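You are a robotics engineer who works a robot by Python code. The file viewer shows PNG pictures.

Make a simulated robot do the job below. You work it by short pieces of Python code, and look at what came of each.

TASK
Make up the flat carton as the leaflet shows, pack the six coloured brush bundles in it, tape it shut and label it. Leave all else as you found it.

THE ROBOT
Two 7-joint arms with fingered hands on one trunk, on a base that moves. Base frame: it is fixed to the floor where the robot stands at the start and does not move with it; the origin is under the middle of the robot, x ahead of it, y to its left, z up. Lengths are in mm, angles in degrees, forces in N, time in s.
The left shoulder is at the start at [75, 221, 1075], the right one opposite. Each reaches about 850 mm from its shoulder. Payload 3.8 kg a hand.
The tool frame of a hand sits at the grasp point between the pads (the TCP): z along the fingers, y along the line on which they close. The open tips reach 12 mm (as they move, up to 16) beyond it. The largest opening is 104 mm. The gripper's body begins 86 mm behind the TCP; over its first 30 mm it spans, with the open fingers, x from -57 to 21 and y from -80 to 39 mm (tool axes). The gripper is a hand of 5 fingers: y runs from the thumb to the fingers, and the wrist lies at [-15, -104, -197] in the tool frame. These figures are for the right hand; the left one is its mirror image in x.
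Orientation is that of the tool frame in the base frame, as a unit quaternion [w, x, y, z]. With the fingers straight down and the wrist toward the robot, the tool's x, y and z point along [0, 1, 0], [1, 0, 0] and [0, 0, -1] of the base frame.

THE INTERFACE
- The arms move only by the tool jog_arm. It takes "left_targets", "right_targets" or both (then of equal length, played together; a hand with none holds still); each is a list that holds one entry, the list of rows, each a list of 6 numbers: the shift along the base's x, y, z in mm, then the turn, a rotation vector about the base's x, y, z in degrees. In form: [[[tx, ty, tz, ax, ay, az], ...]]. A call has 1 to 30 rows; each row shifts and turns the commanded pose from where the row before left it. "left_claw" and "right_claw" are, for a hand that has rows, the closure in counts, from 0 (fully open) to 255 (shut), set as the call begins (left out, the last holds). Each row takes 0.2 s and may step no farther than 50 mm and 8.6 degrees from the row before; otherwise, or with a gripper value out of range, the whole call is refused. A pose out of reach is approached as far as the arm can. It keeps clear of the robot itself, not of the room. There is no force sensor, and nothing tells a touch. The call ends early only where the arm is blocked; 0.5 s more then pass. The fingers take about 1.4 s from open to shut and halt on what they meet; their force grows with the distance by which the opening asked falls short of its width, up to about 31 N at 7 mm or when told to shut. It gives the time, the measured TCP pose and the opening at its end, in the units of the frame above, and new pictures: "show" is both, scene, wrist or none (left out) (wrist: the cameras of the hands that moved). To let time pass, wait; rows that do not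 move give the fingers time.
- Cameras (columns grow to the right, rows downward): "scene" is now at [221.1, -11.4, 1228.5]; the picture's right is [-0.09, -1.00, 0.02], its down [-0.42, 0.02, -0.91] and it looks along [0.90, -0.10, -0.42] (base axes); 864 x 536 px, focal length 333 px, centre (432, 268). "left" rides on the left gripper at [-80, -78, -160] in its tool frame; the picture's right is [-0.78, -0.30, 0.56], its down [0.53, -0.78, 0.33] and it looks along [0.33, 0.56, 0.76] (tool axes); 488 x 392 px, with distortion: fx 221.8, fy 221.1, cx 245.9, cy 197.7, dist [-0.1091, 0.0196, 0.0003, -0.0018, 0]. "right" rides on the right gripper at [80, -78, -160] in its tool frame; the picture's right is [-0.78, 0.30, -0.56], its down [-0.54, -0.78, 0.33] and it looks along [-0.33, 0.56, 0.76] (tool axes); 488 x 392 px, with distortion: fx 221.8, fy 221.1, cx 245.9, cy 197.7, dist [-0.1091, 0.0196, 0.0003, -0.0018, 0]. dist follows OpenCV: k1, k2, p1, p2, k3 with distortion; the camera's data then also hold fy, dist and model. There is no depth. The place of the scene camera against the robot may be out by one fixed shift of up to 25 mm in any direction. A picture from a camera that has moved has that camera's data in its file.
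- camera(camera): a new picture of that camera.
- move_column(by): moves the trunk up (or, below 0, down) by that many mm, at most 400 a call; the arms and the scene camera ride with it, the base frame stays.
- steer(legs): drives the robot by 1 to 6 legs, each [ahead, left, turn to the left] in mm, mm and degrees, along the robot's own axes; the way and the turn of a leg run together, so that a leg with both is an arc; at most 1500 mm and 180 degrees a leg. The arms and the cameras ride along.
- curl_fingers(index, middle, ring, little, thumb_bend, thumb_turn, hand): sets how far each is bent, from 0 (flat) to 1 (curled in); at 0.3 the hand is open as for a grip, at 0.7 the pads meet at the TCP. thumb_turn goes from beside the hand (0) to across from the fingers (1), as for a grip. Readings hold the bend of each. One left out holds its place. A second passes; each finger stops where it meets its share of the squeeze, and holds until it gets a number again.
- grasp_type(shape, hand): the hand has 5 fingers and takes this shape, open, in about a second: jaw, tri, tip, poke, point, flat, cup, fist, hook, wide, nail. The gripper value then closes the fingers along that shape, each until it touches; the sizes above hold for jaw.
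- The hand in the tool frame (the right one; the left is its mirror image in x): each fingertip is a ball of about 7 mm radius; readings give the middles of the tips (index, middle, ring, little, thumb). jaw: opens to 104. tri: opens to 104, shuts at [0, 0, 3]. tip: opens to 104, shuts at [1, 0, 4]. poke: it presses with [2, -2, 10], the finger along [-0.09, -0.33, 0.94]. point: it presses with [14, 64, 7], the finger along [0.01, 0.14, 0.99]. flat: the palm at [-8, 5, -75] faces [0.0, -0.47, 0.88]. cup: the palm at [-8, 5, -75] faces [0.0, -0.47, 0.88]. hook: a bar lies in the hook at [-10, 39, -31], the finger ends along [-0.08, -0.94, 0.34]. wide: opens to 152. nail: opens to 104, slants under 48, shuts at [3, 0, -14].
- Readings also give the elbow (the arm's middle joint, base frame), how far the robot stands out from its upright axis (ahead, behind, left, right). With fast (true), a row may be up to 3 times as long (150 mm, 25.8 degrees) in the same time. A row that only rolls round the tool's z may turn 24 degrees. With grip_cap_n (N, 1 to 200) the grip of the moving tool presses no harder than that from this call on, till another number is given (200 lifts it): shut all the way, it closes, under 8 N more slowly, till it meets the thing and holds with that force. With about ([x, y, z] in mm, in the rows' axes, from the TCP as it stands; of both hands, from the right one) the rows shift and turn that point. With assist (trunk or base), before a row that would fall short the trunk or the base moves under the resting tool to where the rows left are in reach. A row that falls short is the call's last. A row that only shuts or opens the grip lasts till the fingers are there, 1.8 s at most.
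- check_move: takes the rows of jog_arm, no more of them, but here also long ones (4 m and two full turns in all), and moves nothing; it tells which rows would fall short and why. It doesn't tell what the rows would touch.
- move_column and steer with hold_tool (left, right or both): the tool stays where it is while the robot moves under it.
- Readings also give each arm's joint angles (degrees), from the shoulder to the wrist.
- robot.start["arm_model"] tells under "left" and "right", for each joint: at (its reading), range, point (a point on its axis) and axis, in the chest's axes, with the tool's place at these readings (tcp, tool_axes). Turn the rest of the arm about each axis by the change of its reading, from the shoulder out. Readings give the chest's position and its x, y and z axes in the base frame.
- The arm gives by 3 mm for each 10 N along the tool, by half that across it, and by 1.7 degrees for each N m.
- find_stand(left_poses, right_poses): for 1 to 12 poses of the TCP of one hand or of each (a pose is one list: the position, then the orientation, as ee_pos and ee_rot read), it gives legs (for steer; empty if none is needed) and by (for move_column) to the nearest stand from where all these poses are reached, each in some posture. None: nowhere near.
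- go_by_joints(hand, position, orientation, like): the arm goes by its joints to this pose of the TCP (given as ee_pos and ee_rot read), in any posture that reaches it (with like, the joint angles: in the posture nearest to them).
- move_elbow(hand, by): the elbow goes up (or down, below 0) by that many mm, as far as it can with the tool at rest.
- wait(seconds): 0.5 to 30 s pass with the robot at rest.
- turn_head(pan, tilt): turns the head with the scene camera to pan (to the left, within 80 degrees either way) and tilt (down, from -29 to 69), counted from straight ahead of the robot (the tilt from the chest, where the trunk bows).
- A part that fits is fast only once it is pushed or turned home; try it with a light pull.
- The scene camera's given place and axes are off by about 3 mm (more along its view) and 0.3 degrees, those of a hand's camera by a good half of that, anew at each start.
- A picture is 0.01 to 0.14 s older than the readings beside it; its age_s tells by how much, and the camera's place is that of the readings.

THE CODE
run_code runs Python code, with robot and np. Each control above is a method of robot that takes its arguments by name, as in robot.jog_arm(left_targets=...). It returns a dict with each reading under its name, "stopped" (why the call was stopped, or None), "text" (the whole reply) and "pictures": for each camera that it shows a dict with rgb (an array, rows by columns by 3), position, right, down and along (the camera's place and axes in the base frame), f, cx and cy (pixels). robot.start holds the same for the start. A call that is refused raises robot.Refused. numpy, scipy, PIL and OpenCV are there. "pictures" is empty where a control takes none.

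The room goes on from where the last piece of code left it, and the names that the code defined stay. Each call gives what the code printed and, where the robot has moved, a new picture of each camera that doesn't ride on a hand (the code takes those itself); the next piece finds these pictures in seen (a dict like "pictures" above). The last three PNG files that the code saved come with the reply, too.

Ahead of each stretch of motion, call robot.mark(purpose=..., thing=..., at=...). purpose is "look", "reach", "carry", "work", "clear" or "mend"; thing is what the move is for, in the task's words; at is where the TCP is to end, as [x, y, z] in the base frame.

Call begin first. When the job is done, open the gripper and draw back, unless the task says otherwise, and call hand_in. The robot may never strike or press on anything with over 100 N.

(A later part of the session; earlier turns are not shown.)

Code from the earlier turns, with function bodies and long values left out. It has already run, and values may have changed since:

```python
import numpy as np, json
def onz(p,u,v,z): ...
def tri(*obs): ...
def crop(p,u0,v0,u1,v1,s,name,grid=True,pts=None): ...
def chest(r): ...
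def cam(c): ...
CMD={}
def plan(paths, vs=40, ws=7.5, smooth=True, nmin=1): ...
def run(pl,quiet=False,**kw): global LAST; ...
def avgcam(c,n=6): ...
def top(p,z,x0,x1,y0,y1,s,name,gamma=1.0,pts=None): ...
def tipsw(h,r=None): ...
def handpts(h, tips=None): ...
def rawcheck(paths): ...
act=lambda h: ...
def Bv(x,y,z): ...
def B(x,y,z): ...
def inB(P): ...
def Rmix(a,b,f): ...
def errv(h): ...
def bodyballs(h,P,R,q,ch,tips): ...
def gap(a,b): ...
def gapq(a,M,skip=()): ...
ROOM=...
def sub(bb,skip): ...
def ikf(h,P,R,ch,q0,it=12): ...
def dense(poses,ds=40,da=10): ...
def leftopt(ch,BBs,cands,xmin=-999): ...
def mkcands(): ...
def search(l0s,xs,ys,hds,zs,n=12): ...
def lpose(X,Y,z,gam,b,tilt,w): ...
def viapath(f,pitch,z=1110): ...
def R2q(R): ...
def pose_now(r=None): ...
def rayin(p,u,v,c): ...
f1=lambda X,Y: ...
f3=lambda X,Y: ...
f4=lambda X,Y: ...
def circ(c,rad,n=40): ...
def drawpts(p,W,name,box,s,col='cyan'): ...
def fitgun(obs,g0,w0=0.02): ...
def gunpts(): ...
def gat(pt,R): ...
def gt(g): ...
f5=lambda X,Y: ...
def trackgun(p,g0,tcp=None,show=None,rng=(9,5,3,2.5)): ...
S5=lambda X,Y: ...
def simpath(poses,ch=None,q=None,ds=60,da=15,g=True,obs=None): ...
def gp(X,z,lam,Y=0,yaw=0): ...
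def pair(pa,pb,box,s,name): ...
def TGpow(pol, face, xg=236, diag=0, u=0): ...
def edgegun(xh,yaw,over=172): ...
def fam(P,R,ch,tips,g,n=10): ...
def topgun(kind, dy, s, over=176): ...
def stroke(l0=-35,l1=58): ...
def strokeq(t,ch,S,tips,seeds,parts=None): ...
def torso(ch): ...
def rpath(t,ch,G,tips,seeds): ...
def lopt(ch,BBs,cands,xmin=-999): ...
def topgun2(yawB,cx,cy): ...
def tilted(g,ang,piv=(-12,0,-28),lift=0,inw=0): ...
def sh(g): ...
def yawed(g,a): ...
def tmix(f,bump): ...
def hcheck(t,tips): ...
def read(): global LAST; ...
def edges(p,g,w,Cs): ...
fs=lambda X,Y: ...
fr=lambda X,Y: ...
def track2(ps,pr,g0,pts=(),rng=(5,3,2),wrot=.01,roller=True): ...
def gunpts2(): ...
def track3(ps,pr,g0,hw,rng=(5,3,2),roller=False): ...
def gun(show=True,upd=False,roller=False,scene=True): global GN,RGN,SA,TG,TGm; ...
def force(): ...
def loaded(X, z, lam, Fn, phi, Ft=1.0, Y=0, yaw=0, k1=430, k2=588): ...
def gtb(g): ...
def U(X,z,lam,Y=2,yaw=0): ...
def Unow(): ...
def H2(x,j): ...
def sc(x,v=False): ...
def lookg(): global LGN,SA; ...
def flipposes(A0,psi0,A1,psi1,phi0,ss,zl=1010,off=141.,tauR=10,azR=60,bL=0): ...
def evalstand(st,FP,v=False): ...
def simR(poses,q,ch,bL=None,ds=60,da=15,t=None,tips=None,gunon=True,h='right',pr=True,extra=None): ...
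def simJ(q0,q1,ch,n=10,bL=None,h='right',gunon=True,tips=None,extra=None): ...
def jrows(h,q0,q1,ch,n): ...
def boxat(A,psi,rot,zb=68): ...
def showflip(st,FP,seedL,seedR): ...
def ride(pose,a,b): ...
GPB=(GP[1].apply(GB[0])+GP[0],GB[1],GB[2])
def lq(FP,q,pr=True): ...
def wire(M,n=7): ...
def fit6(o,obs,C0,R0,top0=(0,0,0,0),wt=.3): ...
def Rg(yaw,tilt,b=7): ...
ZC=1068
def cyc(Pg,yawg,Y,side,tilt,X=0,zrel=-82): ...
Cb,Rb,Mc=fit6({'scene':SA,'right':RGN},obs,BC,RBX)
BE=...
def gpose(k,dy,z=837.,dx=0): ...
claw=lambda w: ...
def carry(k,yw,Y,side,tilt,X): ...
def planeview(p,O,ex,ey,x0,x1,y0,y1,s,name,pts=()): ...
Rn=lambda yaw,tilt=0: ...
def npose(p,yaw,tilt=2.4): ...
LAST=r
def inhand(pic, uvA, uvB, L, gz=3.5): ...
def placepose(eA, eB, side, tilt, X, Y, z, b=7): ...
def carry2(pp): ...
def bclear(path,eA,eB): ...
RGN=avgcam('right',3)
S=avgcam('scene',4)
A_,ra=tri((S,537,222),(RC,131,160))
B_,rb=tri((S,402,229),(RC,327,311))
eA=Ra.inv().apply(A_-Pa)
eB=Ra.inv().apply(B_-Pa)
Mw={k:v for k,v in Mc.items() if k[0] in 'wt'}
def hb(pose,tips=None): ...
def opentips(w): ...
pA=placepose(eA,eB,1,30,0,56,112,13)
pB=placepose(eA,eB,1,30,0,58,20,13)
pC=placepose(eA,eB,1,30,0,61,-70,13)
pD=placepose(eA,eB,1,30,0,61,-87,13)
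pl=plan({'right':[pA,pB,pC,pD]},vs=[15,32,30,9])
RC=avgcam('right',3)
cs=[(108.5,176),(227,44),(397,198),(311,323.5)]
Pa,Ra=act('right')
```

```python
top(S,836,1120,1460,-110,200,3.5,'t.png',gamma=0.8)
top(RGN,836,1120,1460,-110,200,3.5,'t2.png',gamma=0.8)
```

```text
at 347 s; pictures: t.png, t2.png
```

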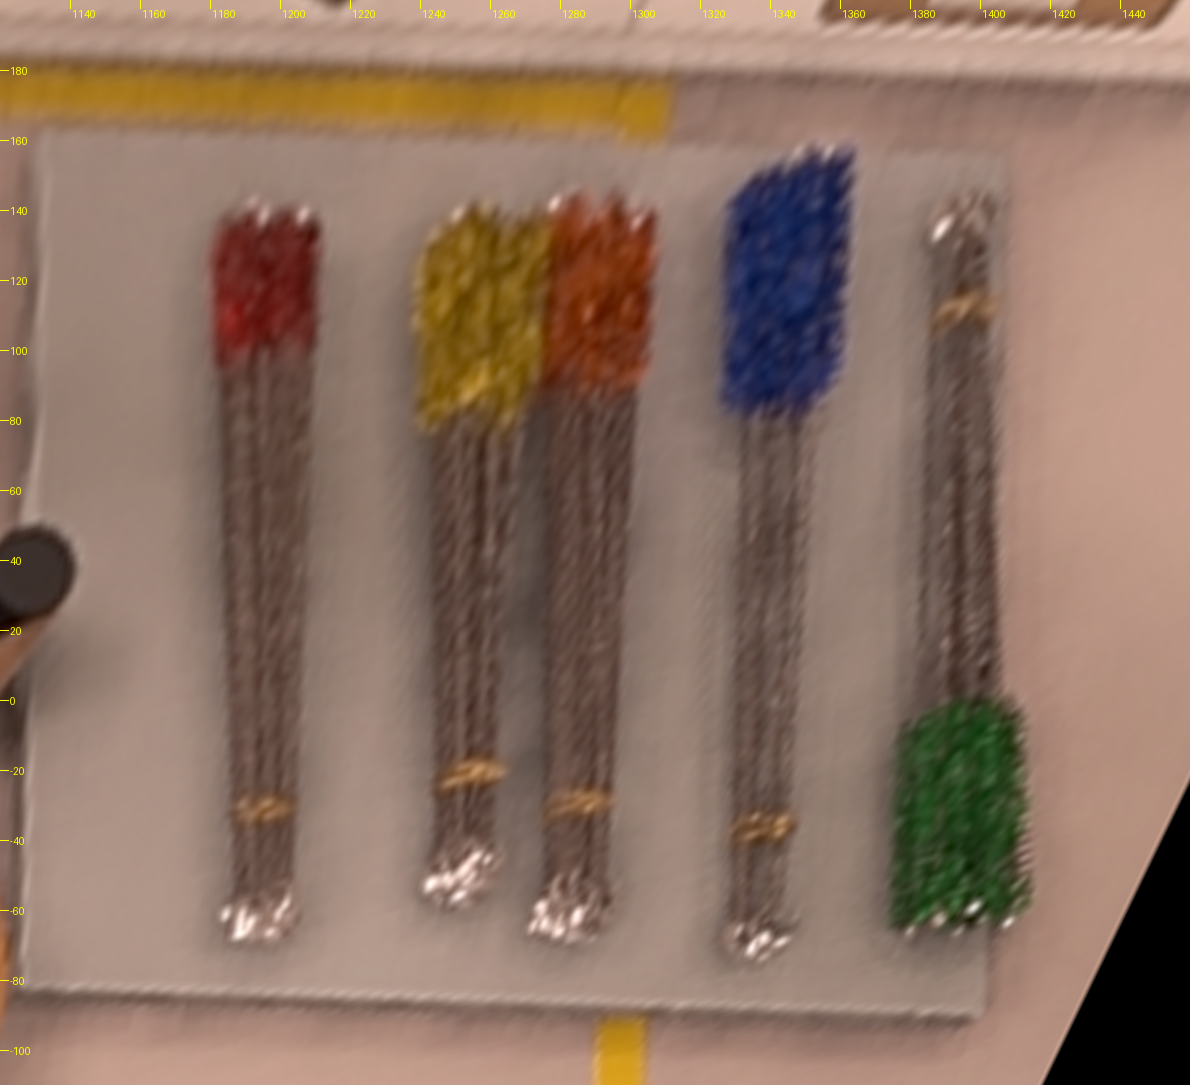

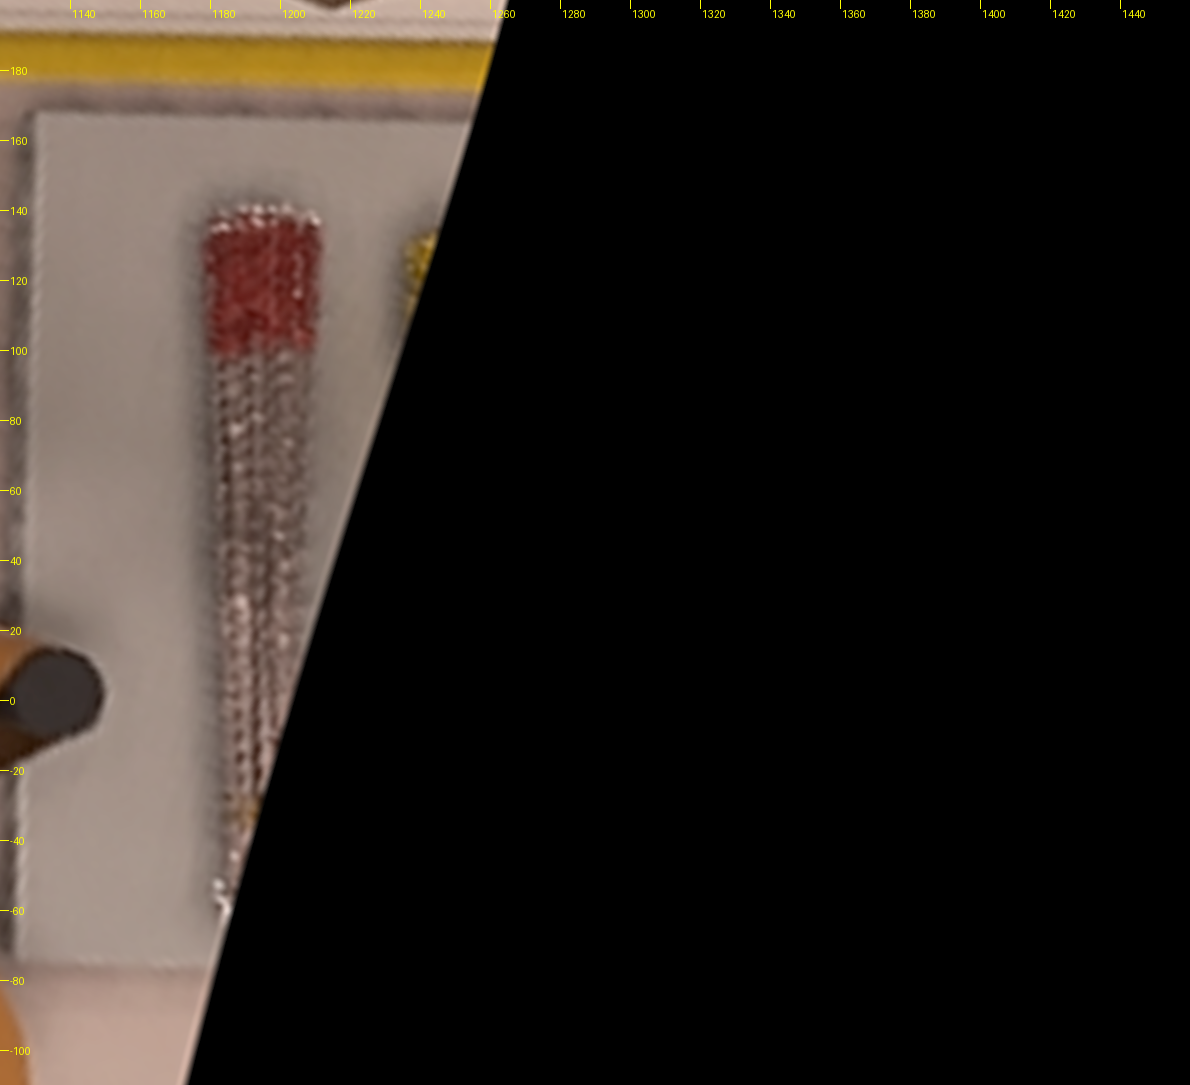

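```python
BE['green']=((1394,-66),(1395,145),22)
pE=(pD[0]-[0,0,4.5],pD[1])
up=[(pE[0]+Bv(0,-2,25),pE[1]),(pE[0]+Bv(0,-8,120),pE[1]),(np.r_[(pE[0]+Bv(0,-12,0))[:2],1050],pE[1])]
gG=(np.array([1394.5,42,840.5]),Rg(0,-1));pre=(gG[0]+[0,0,42],gG[1])
def goback(start,pre):
    g,R0=start;mix=lambda s:Rmix(R0,pre[1],s)
    a=g+(pre[0]-g)*.18;a[2]=1066;b=g+(pre[0]-g)*.55;b[2]=1040;c=g+(pre[0]-g)*.92;c[2]=950
    return [(a,mix(.15)),(b,mix(.6)),(c,mix(.96)),pre]
path=up+goback(up[-1],pre)
for pz in dense(path,40,10):
    h_=hb(pz,opentips(18));print(pz[0].round(),gapq(h_,Mw),gapq(h_,{'leaf':ROOM['leaf']})[0],gap(h_,GPB)[0])
sv=CMD['right'];CMD['right']=pE;pl=plan({'right':path},vs=[14,35,42,45,45,42,25]);CMD['right']=sv
print(rawcheck({'right':[pE]+pl['right']}),len(pl['right']))
```

```text
[788.  72. 871.] (9, 'th', 'w2') 307 198
[789.  70. 903.] (12, 'th', 't2') 316 203
[790.  68. 935.] (13, 'th', 't2') 324 211
[791.  66. 966.] (15, 'th', 't2') 333 223
[791.  65. 994.] (16, 'th', 't2') 341 236
[ 792.   64. 1022.] (20, 'th', 't2') 349 251
[ 792.   63. 1050.] (37, 'th', 't2') 358 268
[ 828.   61. 1055.] (51, 'th', 't2') 333 247
[ 865.   60. 1061.] (49, 'f1', 't0') 310 230
[ 901.   59. 1066.] (35, 'f0', 't1') 289 218
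[ 938.   58. 1062.] (20, 'f1', 't1') 267 202
[ 975.   56. 1057.] (19, 'f2', 't1') 249 190
[1012.   55. 1053.] (39, 'f3', 't1') 236 178
[1049.   54. 1049.] (73, 'f3', 't1') 227 165
[1086.   53. 1044.] (109, 'th', 't1') 221 156
[1124.   51. 1040.] (137, 'th', 't1') 219 153
[1155.   50. 1027.] (157, 'th', 't1') 213 148
[1187.   49. 1014.] (176, 'cuff', 't1') 208 150
[1219.   48. 1001.] (191, 'wrist', 't1') 202 152
[1251.   47.  989.] (201, 'wrist', 't1') 195 160
[1283.   46.  976.] (214, 'wrist', 't1') 189 174
[1314.   45.  963.] (231, 'wrist', 't1') 182 191
[1346.   44.  950.] (250, 'wrist', 't1') 175 210
[1362.   43.  928.] (256, 'wrist', 't1') 164 212
[1378.   43.  905.] (264, 'wrist', 't1') 153 217
[1394.   42.  882.] (275, 'wrist', 't1') 143 217
every row is in reach
 26
at 347 s; pictures: scene
```

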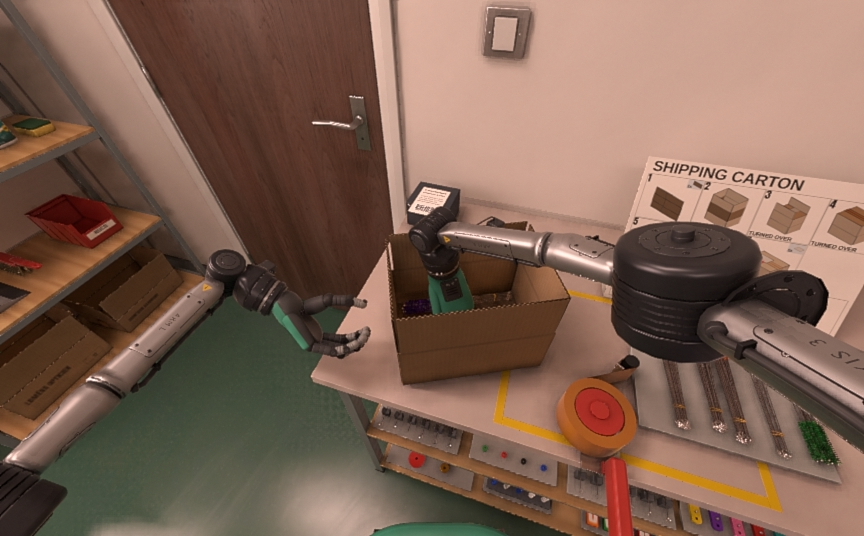

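```python
run(plan({'right':[pE]},vs=5),quiet=True)
robot.mark(purpose='clear',thing='purple brush bundle',at=up[-1][0].round().tolist())
r=run({'right':[pE,pE]},right_claw=claw(20),quiet=True);print(r['right_gripper_width'])
pls=pl['right'];k=next(i for i,p_ in enumerate(pls) if p_[0][2]>1040)
r=run({'right':pls[:k+1]});RIN=cam('right');crop(RIN,0,0,488,392,2,'r.png')
robot.mark(purpose='reach',thing='green brush bundle',at=gG[0].round().tolist())
r=run({'right':pls[k+1:]},right_claw=claw(26))
RGN=avgcam('right',4);top(RGN,836,1280,1460,-100,180,4,'t.png',gamma=0.8,pts=tipsw('right'))
```

```text
23.8
t 351.2 stopped: None
  left [641.4 -68.1 928.9] err [-1.4 -2.7  0.7] [-0.1 -0.  -0. ] w 36.1 bend [0.57, 0.56, 0.56, 0.57, 0.56, 1.0] q [ 24  38 -28  76 -79  88 -56] elb [ 489. -432. 1085.]
  right [ 791.5   63.4 1046.5] err [-0.4  0.2  3.2] [ 0.   0.2 -0. ] w 24.2 bend [0.6, 0.61, 0.6, 0.6, 0.61, 1.0] q [ 90  11 -94  70 -94  98  46] elb [1052.  -88. 1283.]
t 355.4 stopped: None
  left [641.6 -67.7 928.9] err [-1.2 -2.3  0.7] [ 0.   0.  -0.1] w 36.1 bend [0.57, 0.56, 0.56, 0.57, 0.56, 1.0] q [ 24  37 -28  75 -79  88 -56] elb [ 488. -431. 1089.]
  right [1394.2   41.5  884.9] err [-0.3 -0.5  2.4] [ 0.1  0.4 -0. ] w 35.1 bend [0.55, 0.56, 0.55, 0.55, 0.57, 1.0] q [  79   84 -114   91 -132   70  -44] elb [1369. -247. 1273.]
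at 355 s; pictures: scene, r.png, t.png
```

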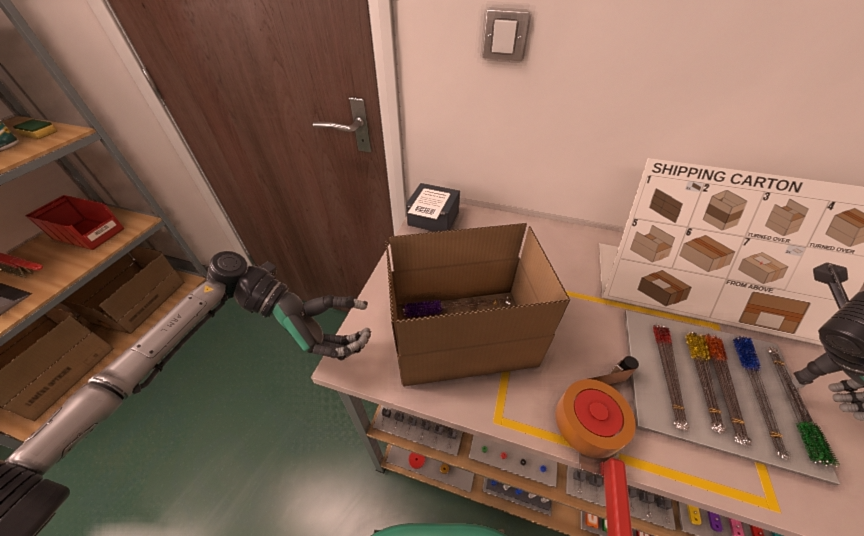

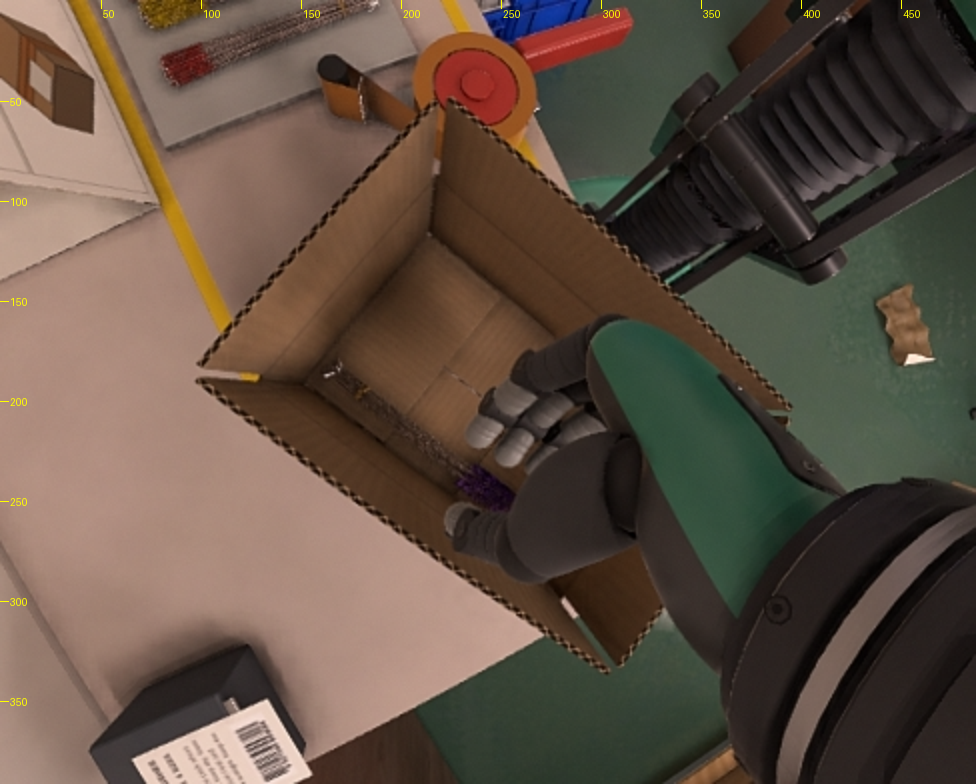

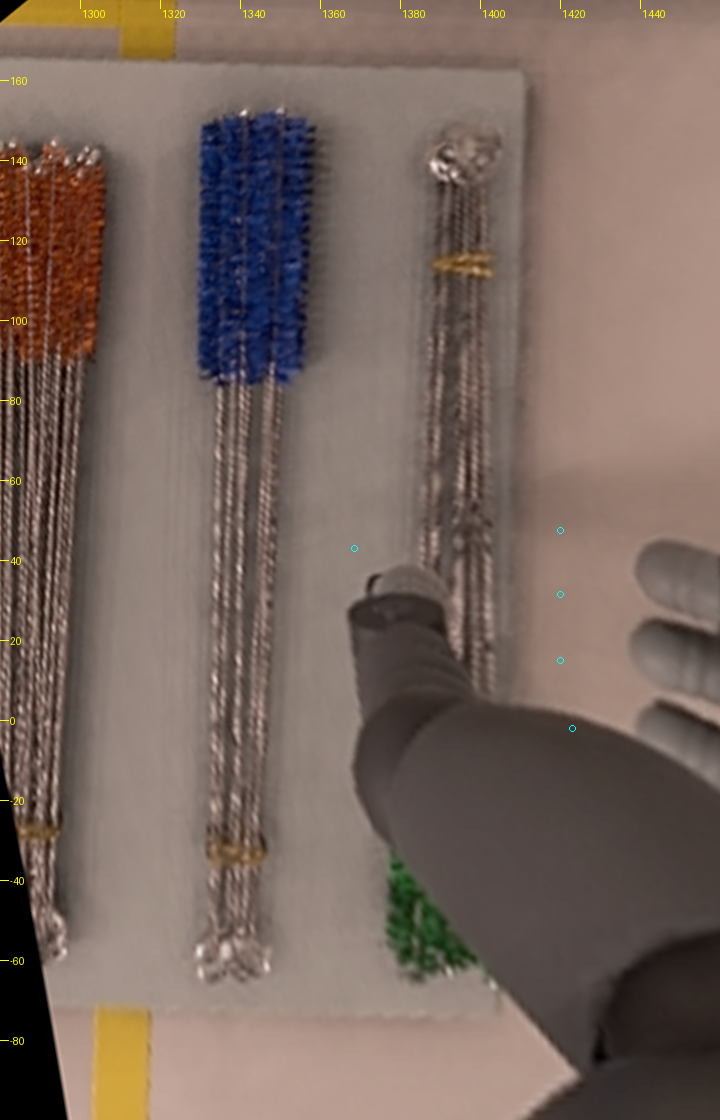

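```python
gG=(np.array([1394.3,48,840.3]),Rg(0,-2))
robot.mark(purpose='reach',thing='green brush bundle',at=gG[0].round().tolist())
r=run(plan({'right':[(gG[0]+[0,0,12],gG[1]),gG]},vs=[16,7]));print(tipsw('right').round(1))
r=run({'right':[gG]},right_claw=255,grip_cap_n=12);print(tipsw('right').round(1))
robot.mark(purpose='carry',thing='green brush bundle',at=B(0,-62,-88).round().tolist())
r=run(plan({'right':[(gG[0]+[0,0,16],gG[1]),(gG[0]+[0,0,45],gG[1])]},vs=[8,15]))
RGN=avgcam('right',3);crop(RGN,0,0,488,392,2.5,'r.png')
```

```text
t 356.5 stopped: None
  left [641.4 -68.1 929.1] err [-1.4 -2.7  0.9] [-0.1 -0.  -0. ] w 36.1 bend [0.57, 0.56, 0.56, 0.57, 0.56, 1.0] q [ 24  38 -28  76 -79  88 -56] elb [ 486. -432. 1082.]
  right [1392.9   48.1  842.5] err [-1.4  0.1  2.2] [ 0.4  0.1 -0. ] w 35.3 bend [0.55, 0.56, 0.55, 0.55, 0.57, 1.0] q [  80   77 -124   85 -131   65  -38] elb [1350. -217. 1264.]
[[1418.8   54.   840.7]
 [1418.8   38.1  838.2]
 [1418.9   21.4  838.6]
 [1421.6    4.5  849.8]
 [1366.9   47.3  838.6]]
t 358.0 stopped: None
  left [641.3 -68.1 928.9] err [-1.5 -2.7  0.7] [ 0.   0.  -0.1] w 36.1 bend [0.57, 0.56, 0.56, 0.57, 0.56, 1.0] q [ 24  38 -28  76 -79  88 -56] elb [ 486. -432. 1082.]
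  right [1393.1   47.8  842.5] err [-1.2 -0.2  2.2] [ 0.3 -0.1 -0. ] w 9.3 bend [0.65, 0.66, 0.67, 0.7, 0.66, 1.0] q [  80   77 -124   84 -131   65  -38] elb [1350. -220. 1262.]
[[1406.1   54.4  838.4]
 [1405.3   37.1  837.2]
 [1404.1   19.4  837.7]
 [1402.     5.3  849.6]
 [1376.8   49.4  838.5]]
t 359.5 stopped: None
  left [641.5 -67.7 928.8] err [-1.3 -2.3  0.6] [-0.1 -0.  -0. ] w 36.1 bend [0.57, 0.56, 0.56, 0.57, 0.56, 1.0] q [ 24  38 -28  76 -79  88 -56] elb [ 486. -432. 1082.]
  right [1393.8   48.1  886. ] err [-0.5  0.1  0.7] [ 0.3 -0.1 -0. ] w 8.4 bend [0.65, 0.66, 0.68, 0.7, 0.68, 1.0] q [  85   83 -121   91 -132   71  -43] elb [1365. -241. 1274.]
at 359 s; pictures: scene, r.png
```

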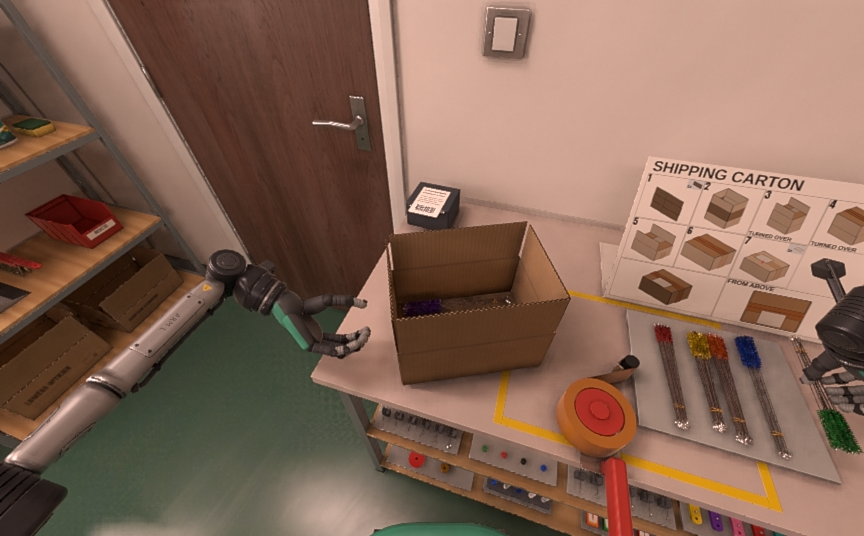

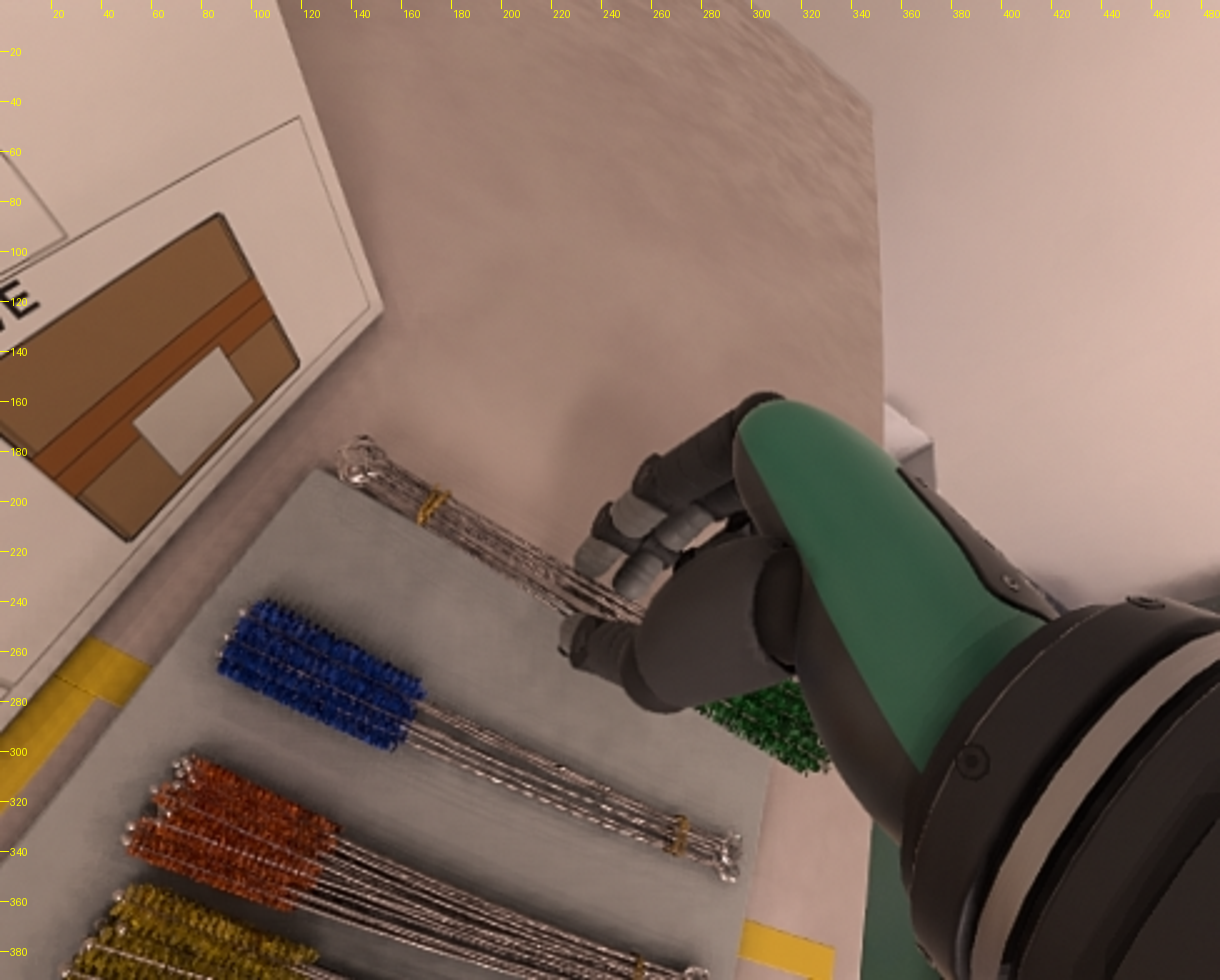

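```python
S=avgcam('scene',4);crop(S,740,290,864,480,6,'s2.png');print(LAST['right_fingertips'])
```

```text
[[6.0, 12.8, 5.4], [-10.9, 12.0, 2.9], [-28.4, 9.4, 0.3], [-42.5, 7.7, -11.5], [0.7, -15.0, 4.4]]
at 359 s; pictures: s2.png
```

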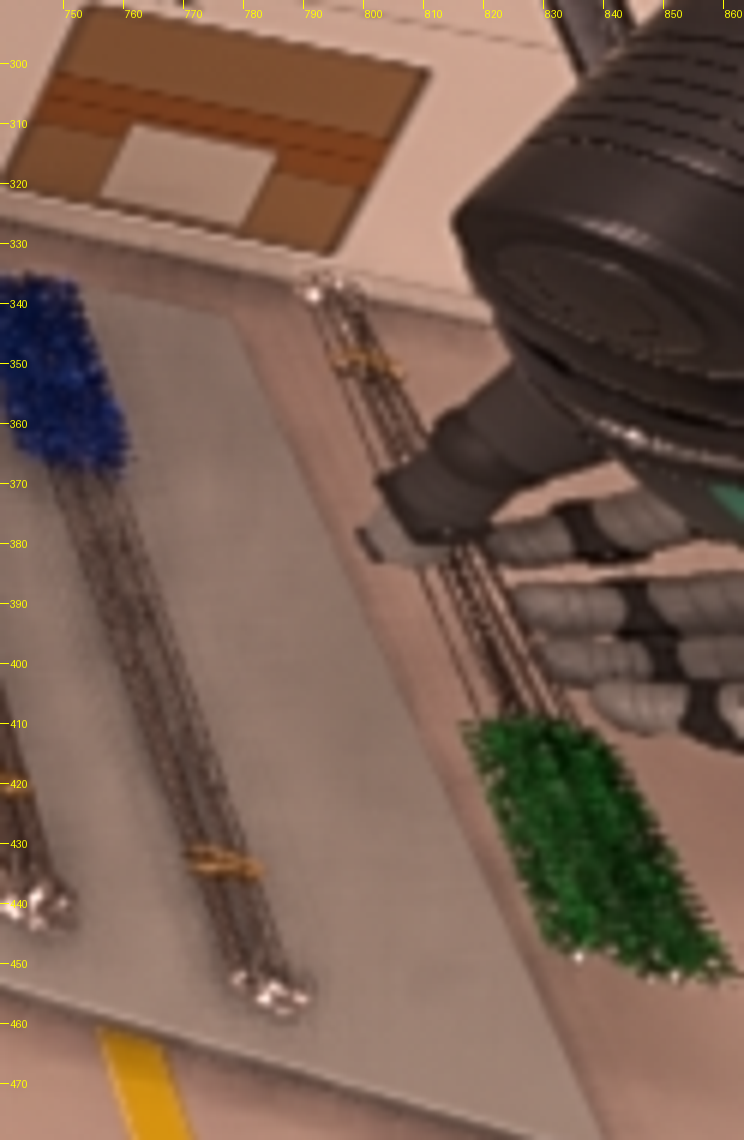

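```python
def ends(sa,ra,sb,rb,S_=None,R_=None):
    S_=S_ or S;R_=R_ or RGN;Pa,Ra=act('right')
    A_,r1=tri((S_,*sa),(R_,*ra));B_,r2=tri((S_,*sb),(R_,*rb));print(A_,r1,B_,r2,np.linalg.norm(A_-B_).round())
    return Ra.inv().apply(A_-Pa),Ra.inv().apply(B_-Pa)
eA,eB=ends((793,335.5),(137,180),(846,451),(333,298));print(eA,eB)
print(inhand(RGN,(137,180),(333,298),211))
for tilt in (25,30):
  for b in (7,13):
    p1=placepose(eA,eB,-1,tilt,10,-61,-90,b)
    print(b,tilt,inB(p1[1].apply([eA,eB])+p1[0]).round().tolist(),'tips z',(p1[1].apply(np.array(LAST['right_fingertips']))+p1[0])[:,2].round(),gapq(hb(p1),Mw),gapq(hb(p1,opentips(20)),Mw),gapq(sub(hb(p1),['th']),Mw))
```

```text
[1405.7  148.3  872.4] [0.4, 0.4] [1382.8  -64.2  884.5] [0.7, 0.7] 214.0
[97.6 11.3 26.6] [-111.5  -10.9  -13.2]
(array([97.1,  7.6, 19.6]), array([-110.3,  -10.9,  -14.8]))
7 25 [[-96.0, -61.0, -101.0], [116.0, -61.0, -79.0]] tips z [839. 839. 841. 851. 851.] (-5, 'cuff', 't0') (-5, 'cuff', 't0') (-5, 'cuff', 't0')
13 25 [[-97.0, -61.0, -91.0], [117.0, -61.0, -89.0]] tips z [840. 839. 839. 847. 851.] (-3, 'cuff', 't0') (-3, 'cuff', 't0') (-3, 'cuff', 't0')
7 30 [[-96.0, -61.0, -102.0], [116.0, -61.0, -78.0]] tips z [837. 838. 840. 849. 852.] (7, 'th', 'w0') (4, 'th', 'w0') (10, 'cuff', 't0')
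13 30 [[-97.0, -61.0, -92.0], [117.0, -61.0, -88.0]] tips z [839. 838. 838. 846. 852.] (7, 'th', 'w0') (4, 'th', 'w0') (9, 'wrist', 't0')
at 359 s; pictures: none, as the robot has not moved
```

```python
pp=placepose(eA,eB,-1,30,8,-50,125,13)
g,R0=CMD['right'];mix=lambda s:Rmix(R0,pp[1],s)
def carry3(pp,z1=960,z2=1050):
    g,R0=CMD['right'];t_=pp[0];mix=lambda s:Rmix(R0,pp[1],s)
    b=g+(t_-g)*.08;b[2]=z1;c=g+(t_-g)*.36;c[2]=z2;d=t_+(g-t_)*.25;d[2]=ZC+12
    return [(b,mix(.08)),(c,mix(.45)),(d,mix(.86)),pp]
path=carry3(pp);pl=plan({'right':path},vs=[28,40,40,30])
print(bclear([CMD['right']]+pl['right'],eA,eB),min(gapq(hb(p_),Mw) for p_ in pl['right']),len(pl['right']))
print(rawcheck(pl))
q=np.array(LAST['right_joint angles']);ch=chest(LAST);bL=bodyballs('left',*act('left'),LAST['left_joint angles'],ch,None)
for P,R in pl['right'][2::3]+[placepose(eA,eB,-1,30,8,-58,z,13) for z in (50,-20,-90)]:
    q,e=ikf('right',P,R,ch,q,40);bb=bodyballs('right',P,R,q,ch,None);print(P.round(),q.round(),round(e,1),gapq(bb,Mw),gap(bb,bL)[0],gap(sub(bb,['upper']),torso(ch)))
```

```text
(13, 'b', 't1') (40, 'f0', 't0') 21
every row is in reach

[1353.   43.  956.] [  93.   91. -116.  105. -133.   81.  -56.] 0.3 (266, 'wrist', 't1') 460 (309, 'fore', 'torso')
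[1285.   35. 1010.] [  98.   96. -110.  116. -128.   83.  -76.] 0.0 (255, 'cam', 't1') 460 (303, 'fore', 'torso')
[1200.   24. 1048.] [ 102.   93. -106.  122. -118.   84.  -92.] 0.0 (210, 'th', 't1') 460 (294, 'fore', 'torso')
[1107.   13. 1067.] [ 104.   83. -104.  122. -106.   82. -104.] 0.0 (133, 'th', 't1') 458 (287, 'fore', 'torso')
[1006.    1. 1079.] [ 103.   68. -103.  117.  -95.   77. -115.] 0.0 (50, 'f0', 't1') 370 (284, 'fore', 'torso')
[ 914.  -10. 1077.] [ 101.   53. -101.  109.  -88.   74. -122.] 0.0 (41, 'f2', 't0') 281 (280, 'fore', 'torso')
[ 829.  -21. 1063.] [  97.   38. -100.   98.  -85.   71. -127.] 0.0 (44, 'th', 't0') 196 (272, 'fore', 'torso')
[833. -28. 988.] [  91.   37. -104.   98.  -91.   63. -126.] 0.1 (9, 'th', 't0') 169 (269, 'fore', 'torso')
[833. -28. 918.] [  84.   34. -107.   93.  -95.   56. -127.] 0.1 (10, 'th', 't0') 164 (268, 'fore', 'torso')
[833. -28. 848.] [  77.   30. -110.   84.  -98.   50. -129.] 0.1 (10, 'th', 'w0') 136 (261, 'fore', 'torso')
at 359 s; pictures: scene
```

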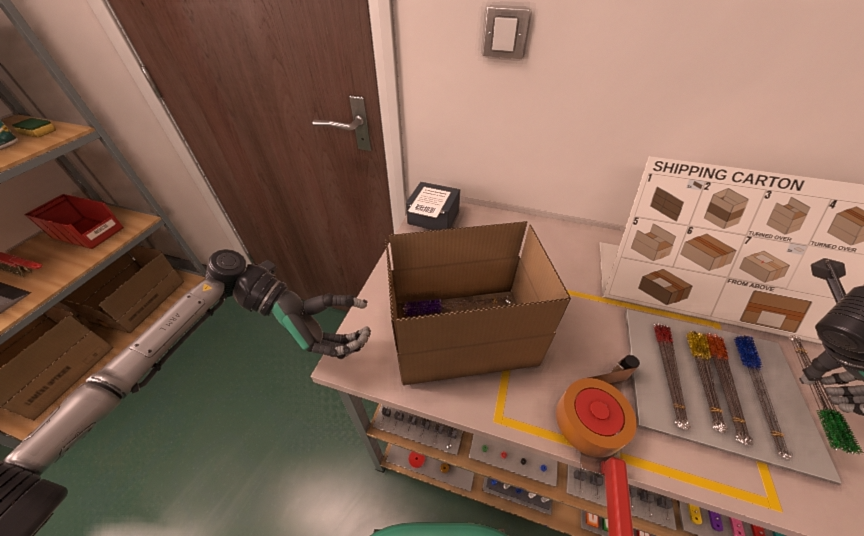

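```python
r=run(pl);RC=avgcam('right',3);S=avgcam('scene',3)
Pa,Ra=act('right');W=Ra.apply(eA+(eB-eA)*np.linspace(0,1,9)[:,None])+Pa
drawpts(RC,np.vstack([W]+[Mc[k] for k in Mw]),'r.png',(0,0,488,392),2.5);drawpts(S,W,'s2.png',(340,160,640,400),4)
```

```text
t 364.2 stopped: None
  left [641.5 -67.8 929.1] err [-1.3 -2.4  0.9] [ 0.   0.  -0.1] w 36.1 bend [0.57, 0.56, 0.56, 0.57, 0.56, 1.0] q [ 24  37 -27  76 -79  88 -55] elb [ 488. -430. 1083.]
  right [ 829.3  -20.2 1064.1] err [-0.2  0.4  0.8] [-0.1  0.2 -0. ] w 8.4 bend [0.64, 0.66, 0.67, 0.7, 0.66, 1.0] q [  96   38  -98   98  -85   72 -128] elb [1188.  -94. 1309.]
at 364 s; pictures: scene, r.png, s2.png
```

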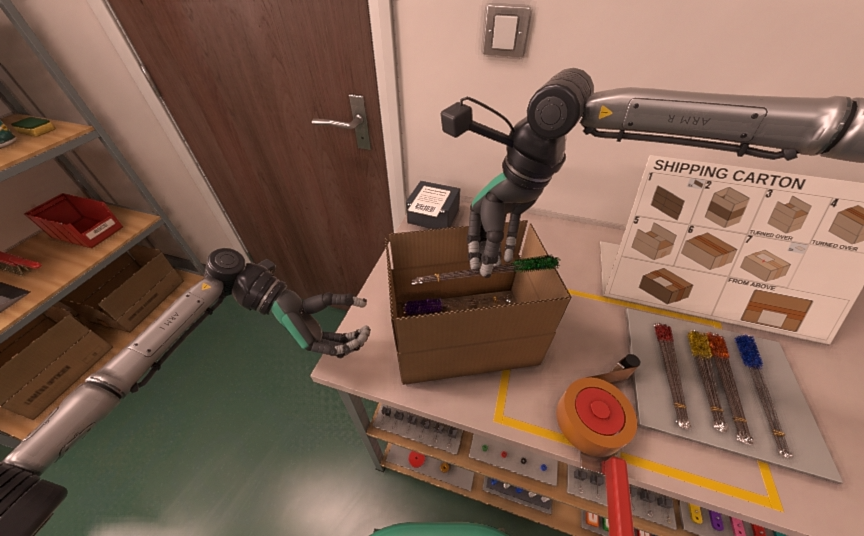

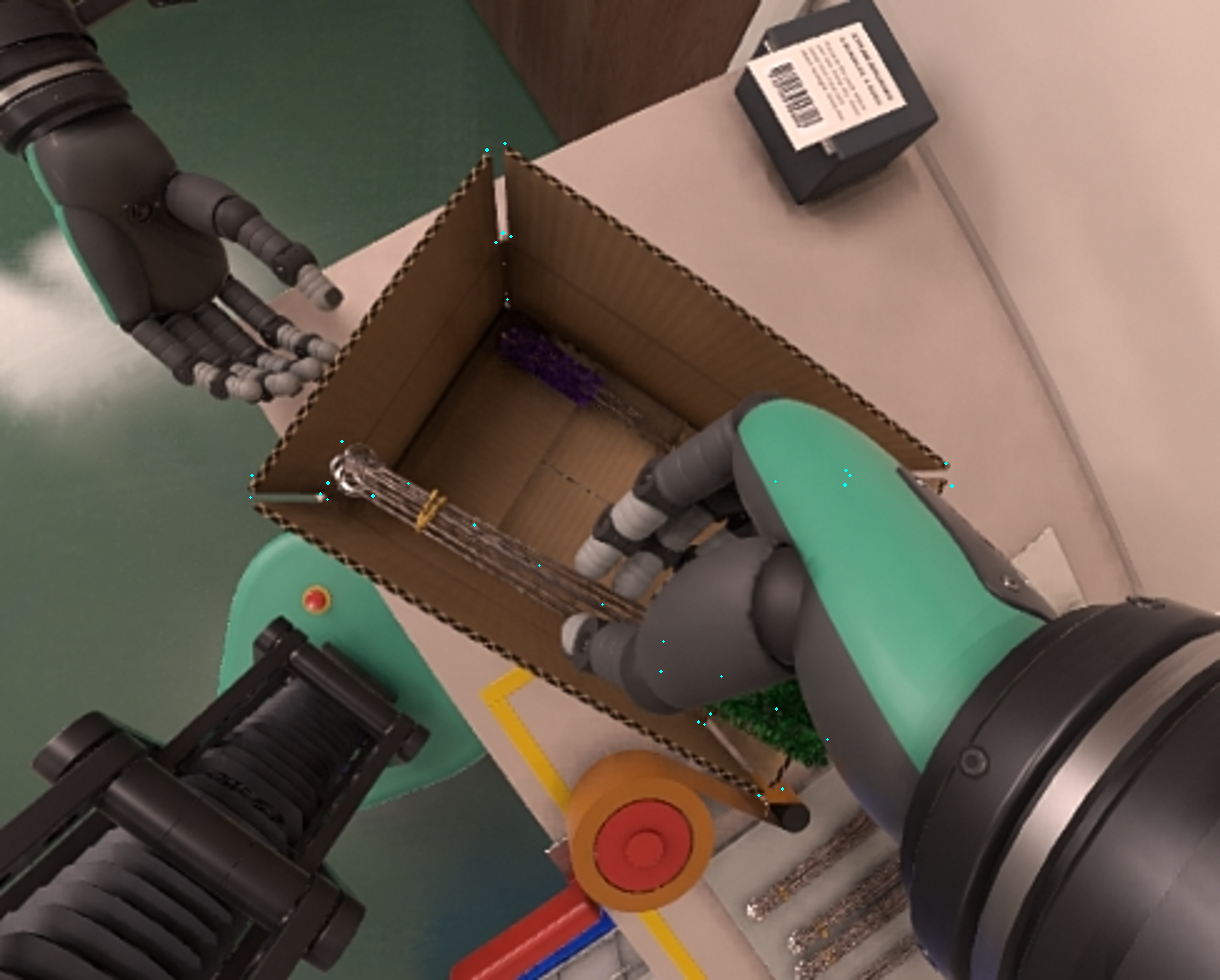

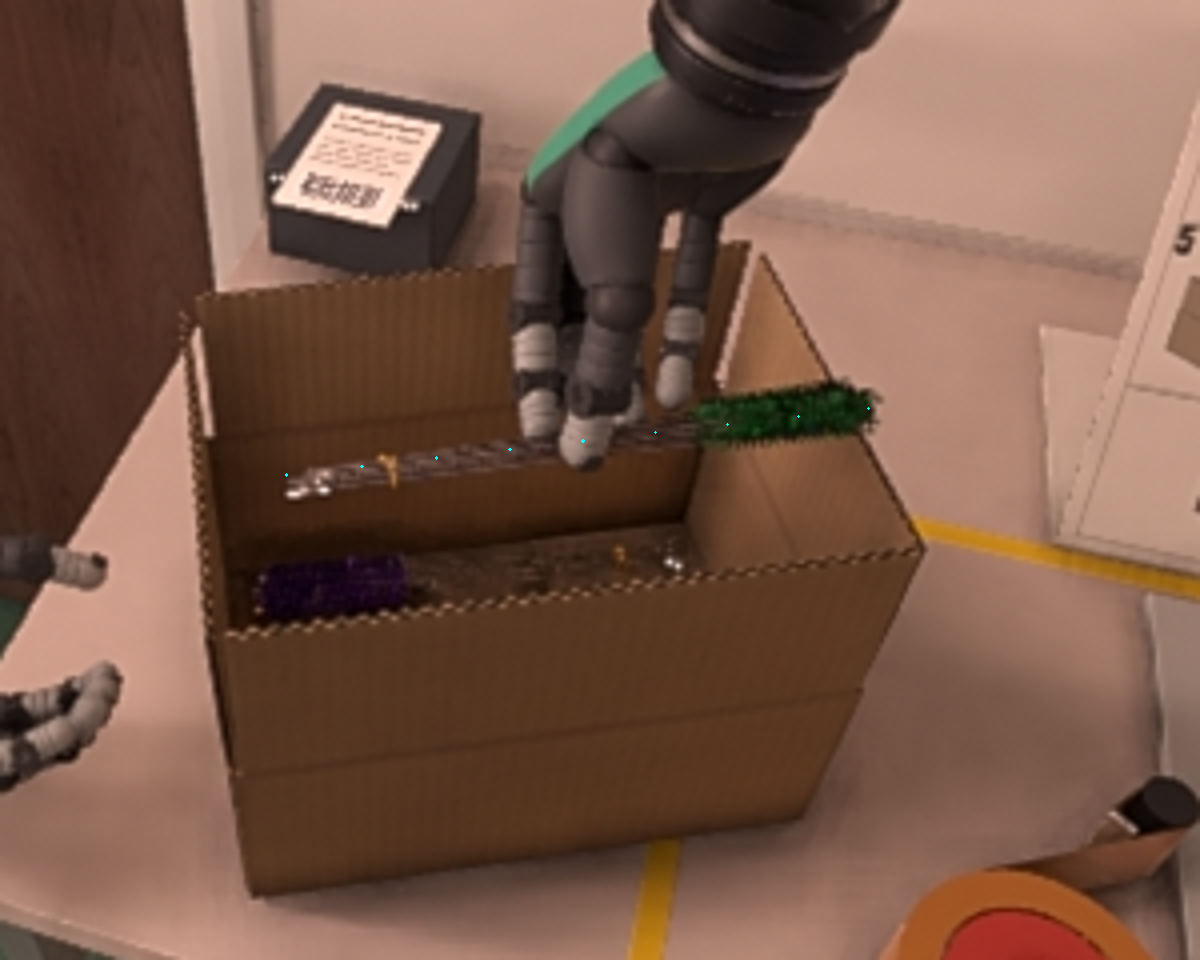

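```python
def lower(side,tilt,X,Y,z,b,Y0):
    ps=[placepose(eA,eB,side,tilt,X,Y0+(Y-Y0)*s,zz,b) for s,zz in ((.4,60),(.8,-30),(1,z+14),(1,z))]
    pl=plan({'right':ps},vs=[32,36,26,7]);print('walls',min(gapq(hb(p_),Mw) for p_ in pl['right']));return pl
def leave(name,nxt,gN,pre,wrel,wn,dY):
    pE=CMD['right']
    up=[(pE[0]+Bv(0,dY*.2,25),pE[1]),(pE[0]+Bv(0,dY*.7,120),pE[1]),(np.r_[(pE[0]+Bv(0,dY,0))[:2],1050],pE[1])]
    path=up+(goback(up[-1],pre) if pre is not None else []);pl=plan({'right':path},vs=[14,35,42,45,45,42,25][:len(path)])['right']
    print('leave',min(gapq(hb(p_,opentips(wrel)),Mw) for p_ in pl),rawcheck({'right':pl}))
    robot.mark(purpose='clear',thing=name+' brush bundle',at=up[-1][0].round().tolist())
    r=run({'right':[pE,pE]},right_claw=claw(wrel),quiet=True)
    k=next(i for i,p_ in enumerate(pl) if p_[0][2]>1040)
    r=run({'right':pl[:k+1]},quiet=True);RIN=cam('right');crop(RIN,60,40,400,340,3,'in.png')
    if r['stopped'] or pre is None: return RIN
    robot.mark(purpose='reach',thing=nxt+' brush bundle',at=gN[0].round().tolist())
    r=run({'right':pl[k+1:]},right_claw=claw(wn));return RIN
pl=lower(-1,30,6,-60,-91,13,-50)
robot.mark(purpose='carry',thing='green brush bundle',at=pl['right'][-1][0].round().tolist())
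r=run(pl);print(tipsw('right')[:,2]);RC=cam('right');crop(RC,0,0,488,392,2,'r.png')
assert not r['stopped'] and np.abs(errv('right')).max()<5
gB=(np.array([1341.5,62,840.3]),Rg(-1.6,-1));pre=(gB[0]+[0,0,42],gB[1])
RIN=leave('green','blue',gB,pre,21,22,10)
RGN=avgcam('right',4);top(RGN,836,1220,1400,-100,180,4,'t.png',gamma=0.8,pts=tipsw('right'))
```

```text
walls (9, 'th', 't0')
t 366.4 stopped: None
  left [641.4 -67.8 928.8] err [-1.4 -2.4  0.6] [-0.1 -0.  -0. ] w 36.1 bend [0.57, 0.56, 0.56, 0.57, 0.56, 1.0] q [ 24  37 -28  75 -79  88 -56] elb [ 490. -430. 1085.]
  right [832.4 -31.1 849.1] err [ 0.7 -0.5  1.8] [-0.2  0.1  0.1] w 7.8 bend [0.65, 0.66, 0.68, 0.7, 0.66, 1.0] q [  75   30 -107   84 -100   51 -129] elb [1155. -101. 1215.]
[839.3 837.5 838.3 846.5 853.1]
leave (5, 'th', 'w0') every row is in reach

t 373.9 stopped: None
  left [641.5 -67.8 928.9] err [-1.3 -2.4  0.7] [-0.1  0.  -0.2] w 36.1 bend [0.57, 0.56, 0.56, 0.57, 0.56, 1.0] q [ 24  37 -28  75 -79  88 -56] elb [ 489. -430. 1085.]
  right [1341.9   61.2  884. ] err [ 0.4 -0.8  1.7] [0.4 0.2 0. ] w 30.2 bend [0.59, 0.59, 0.59, 0.59, 0.58, 1.0] q [  83   77 -118   92 -129   75  -38] elb [1350. -217. 1269.]
at 374 s; pictures: scene, r.png, in.png, t.png
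```

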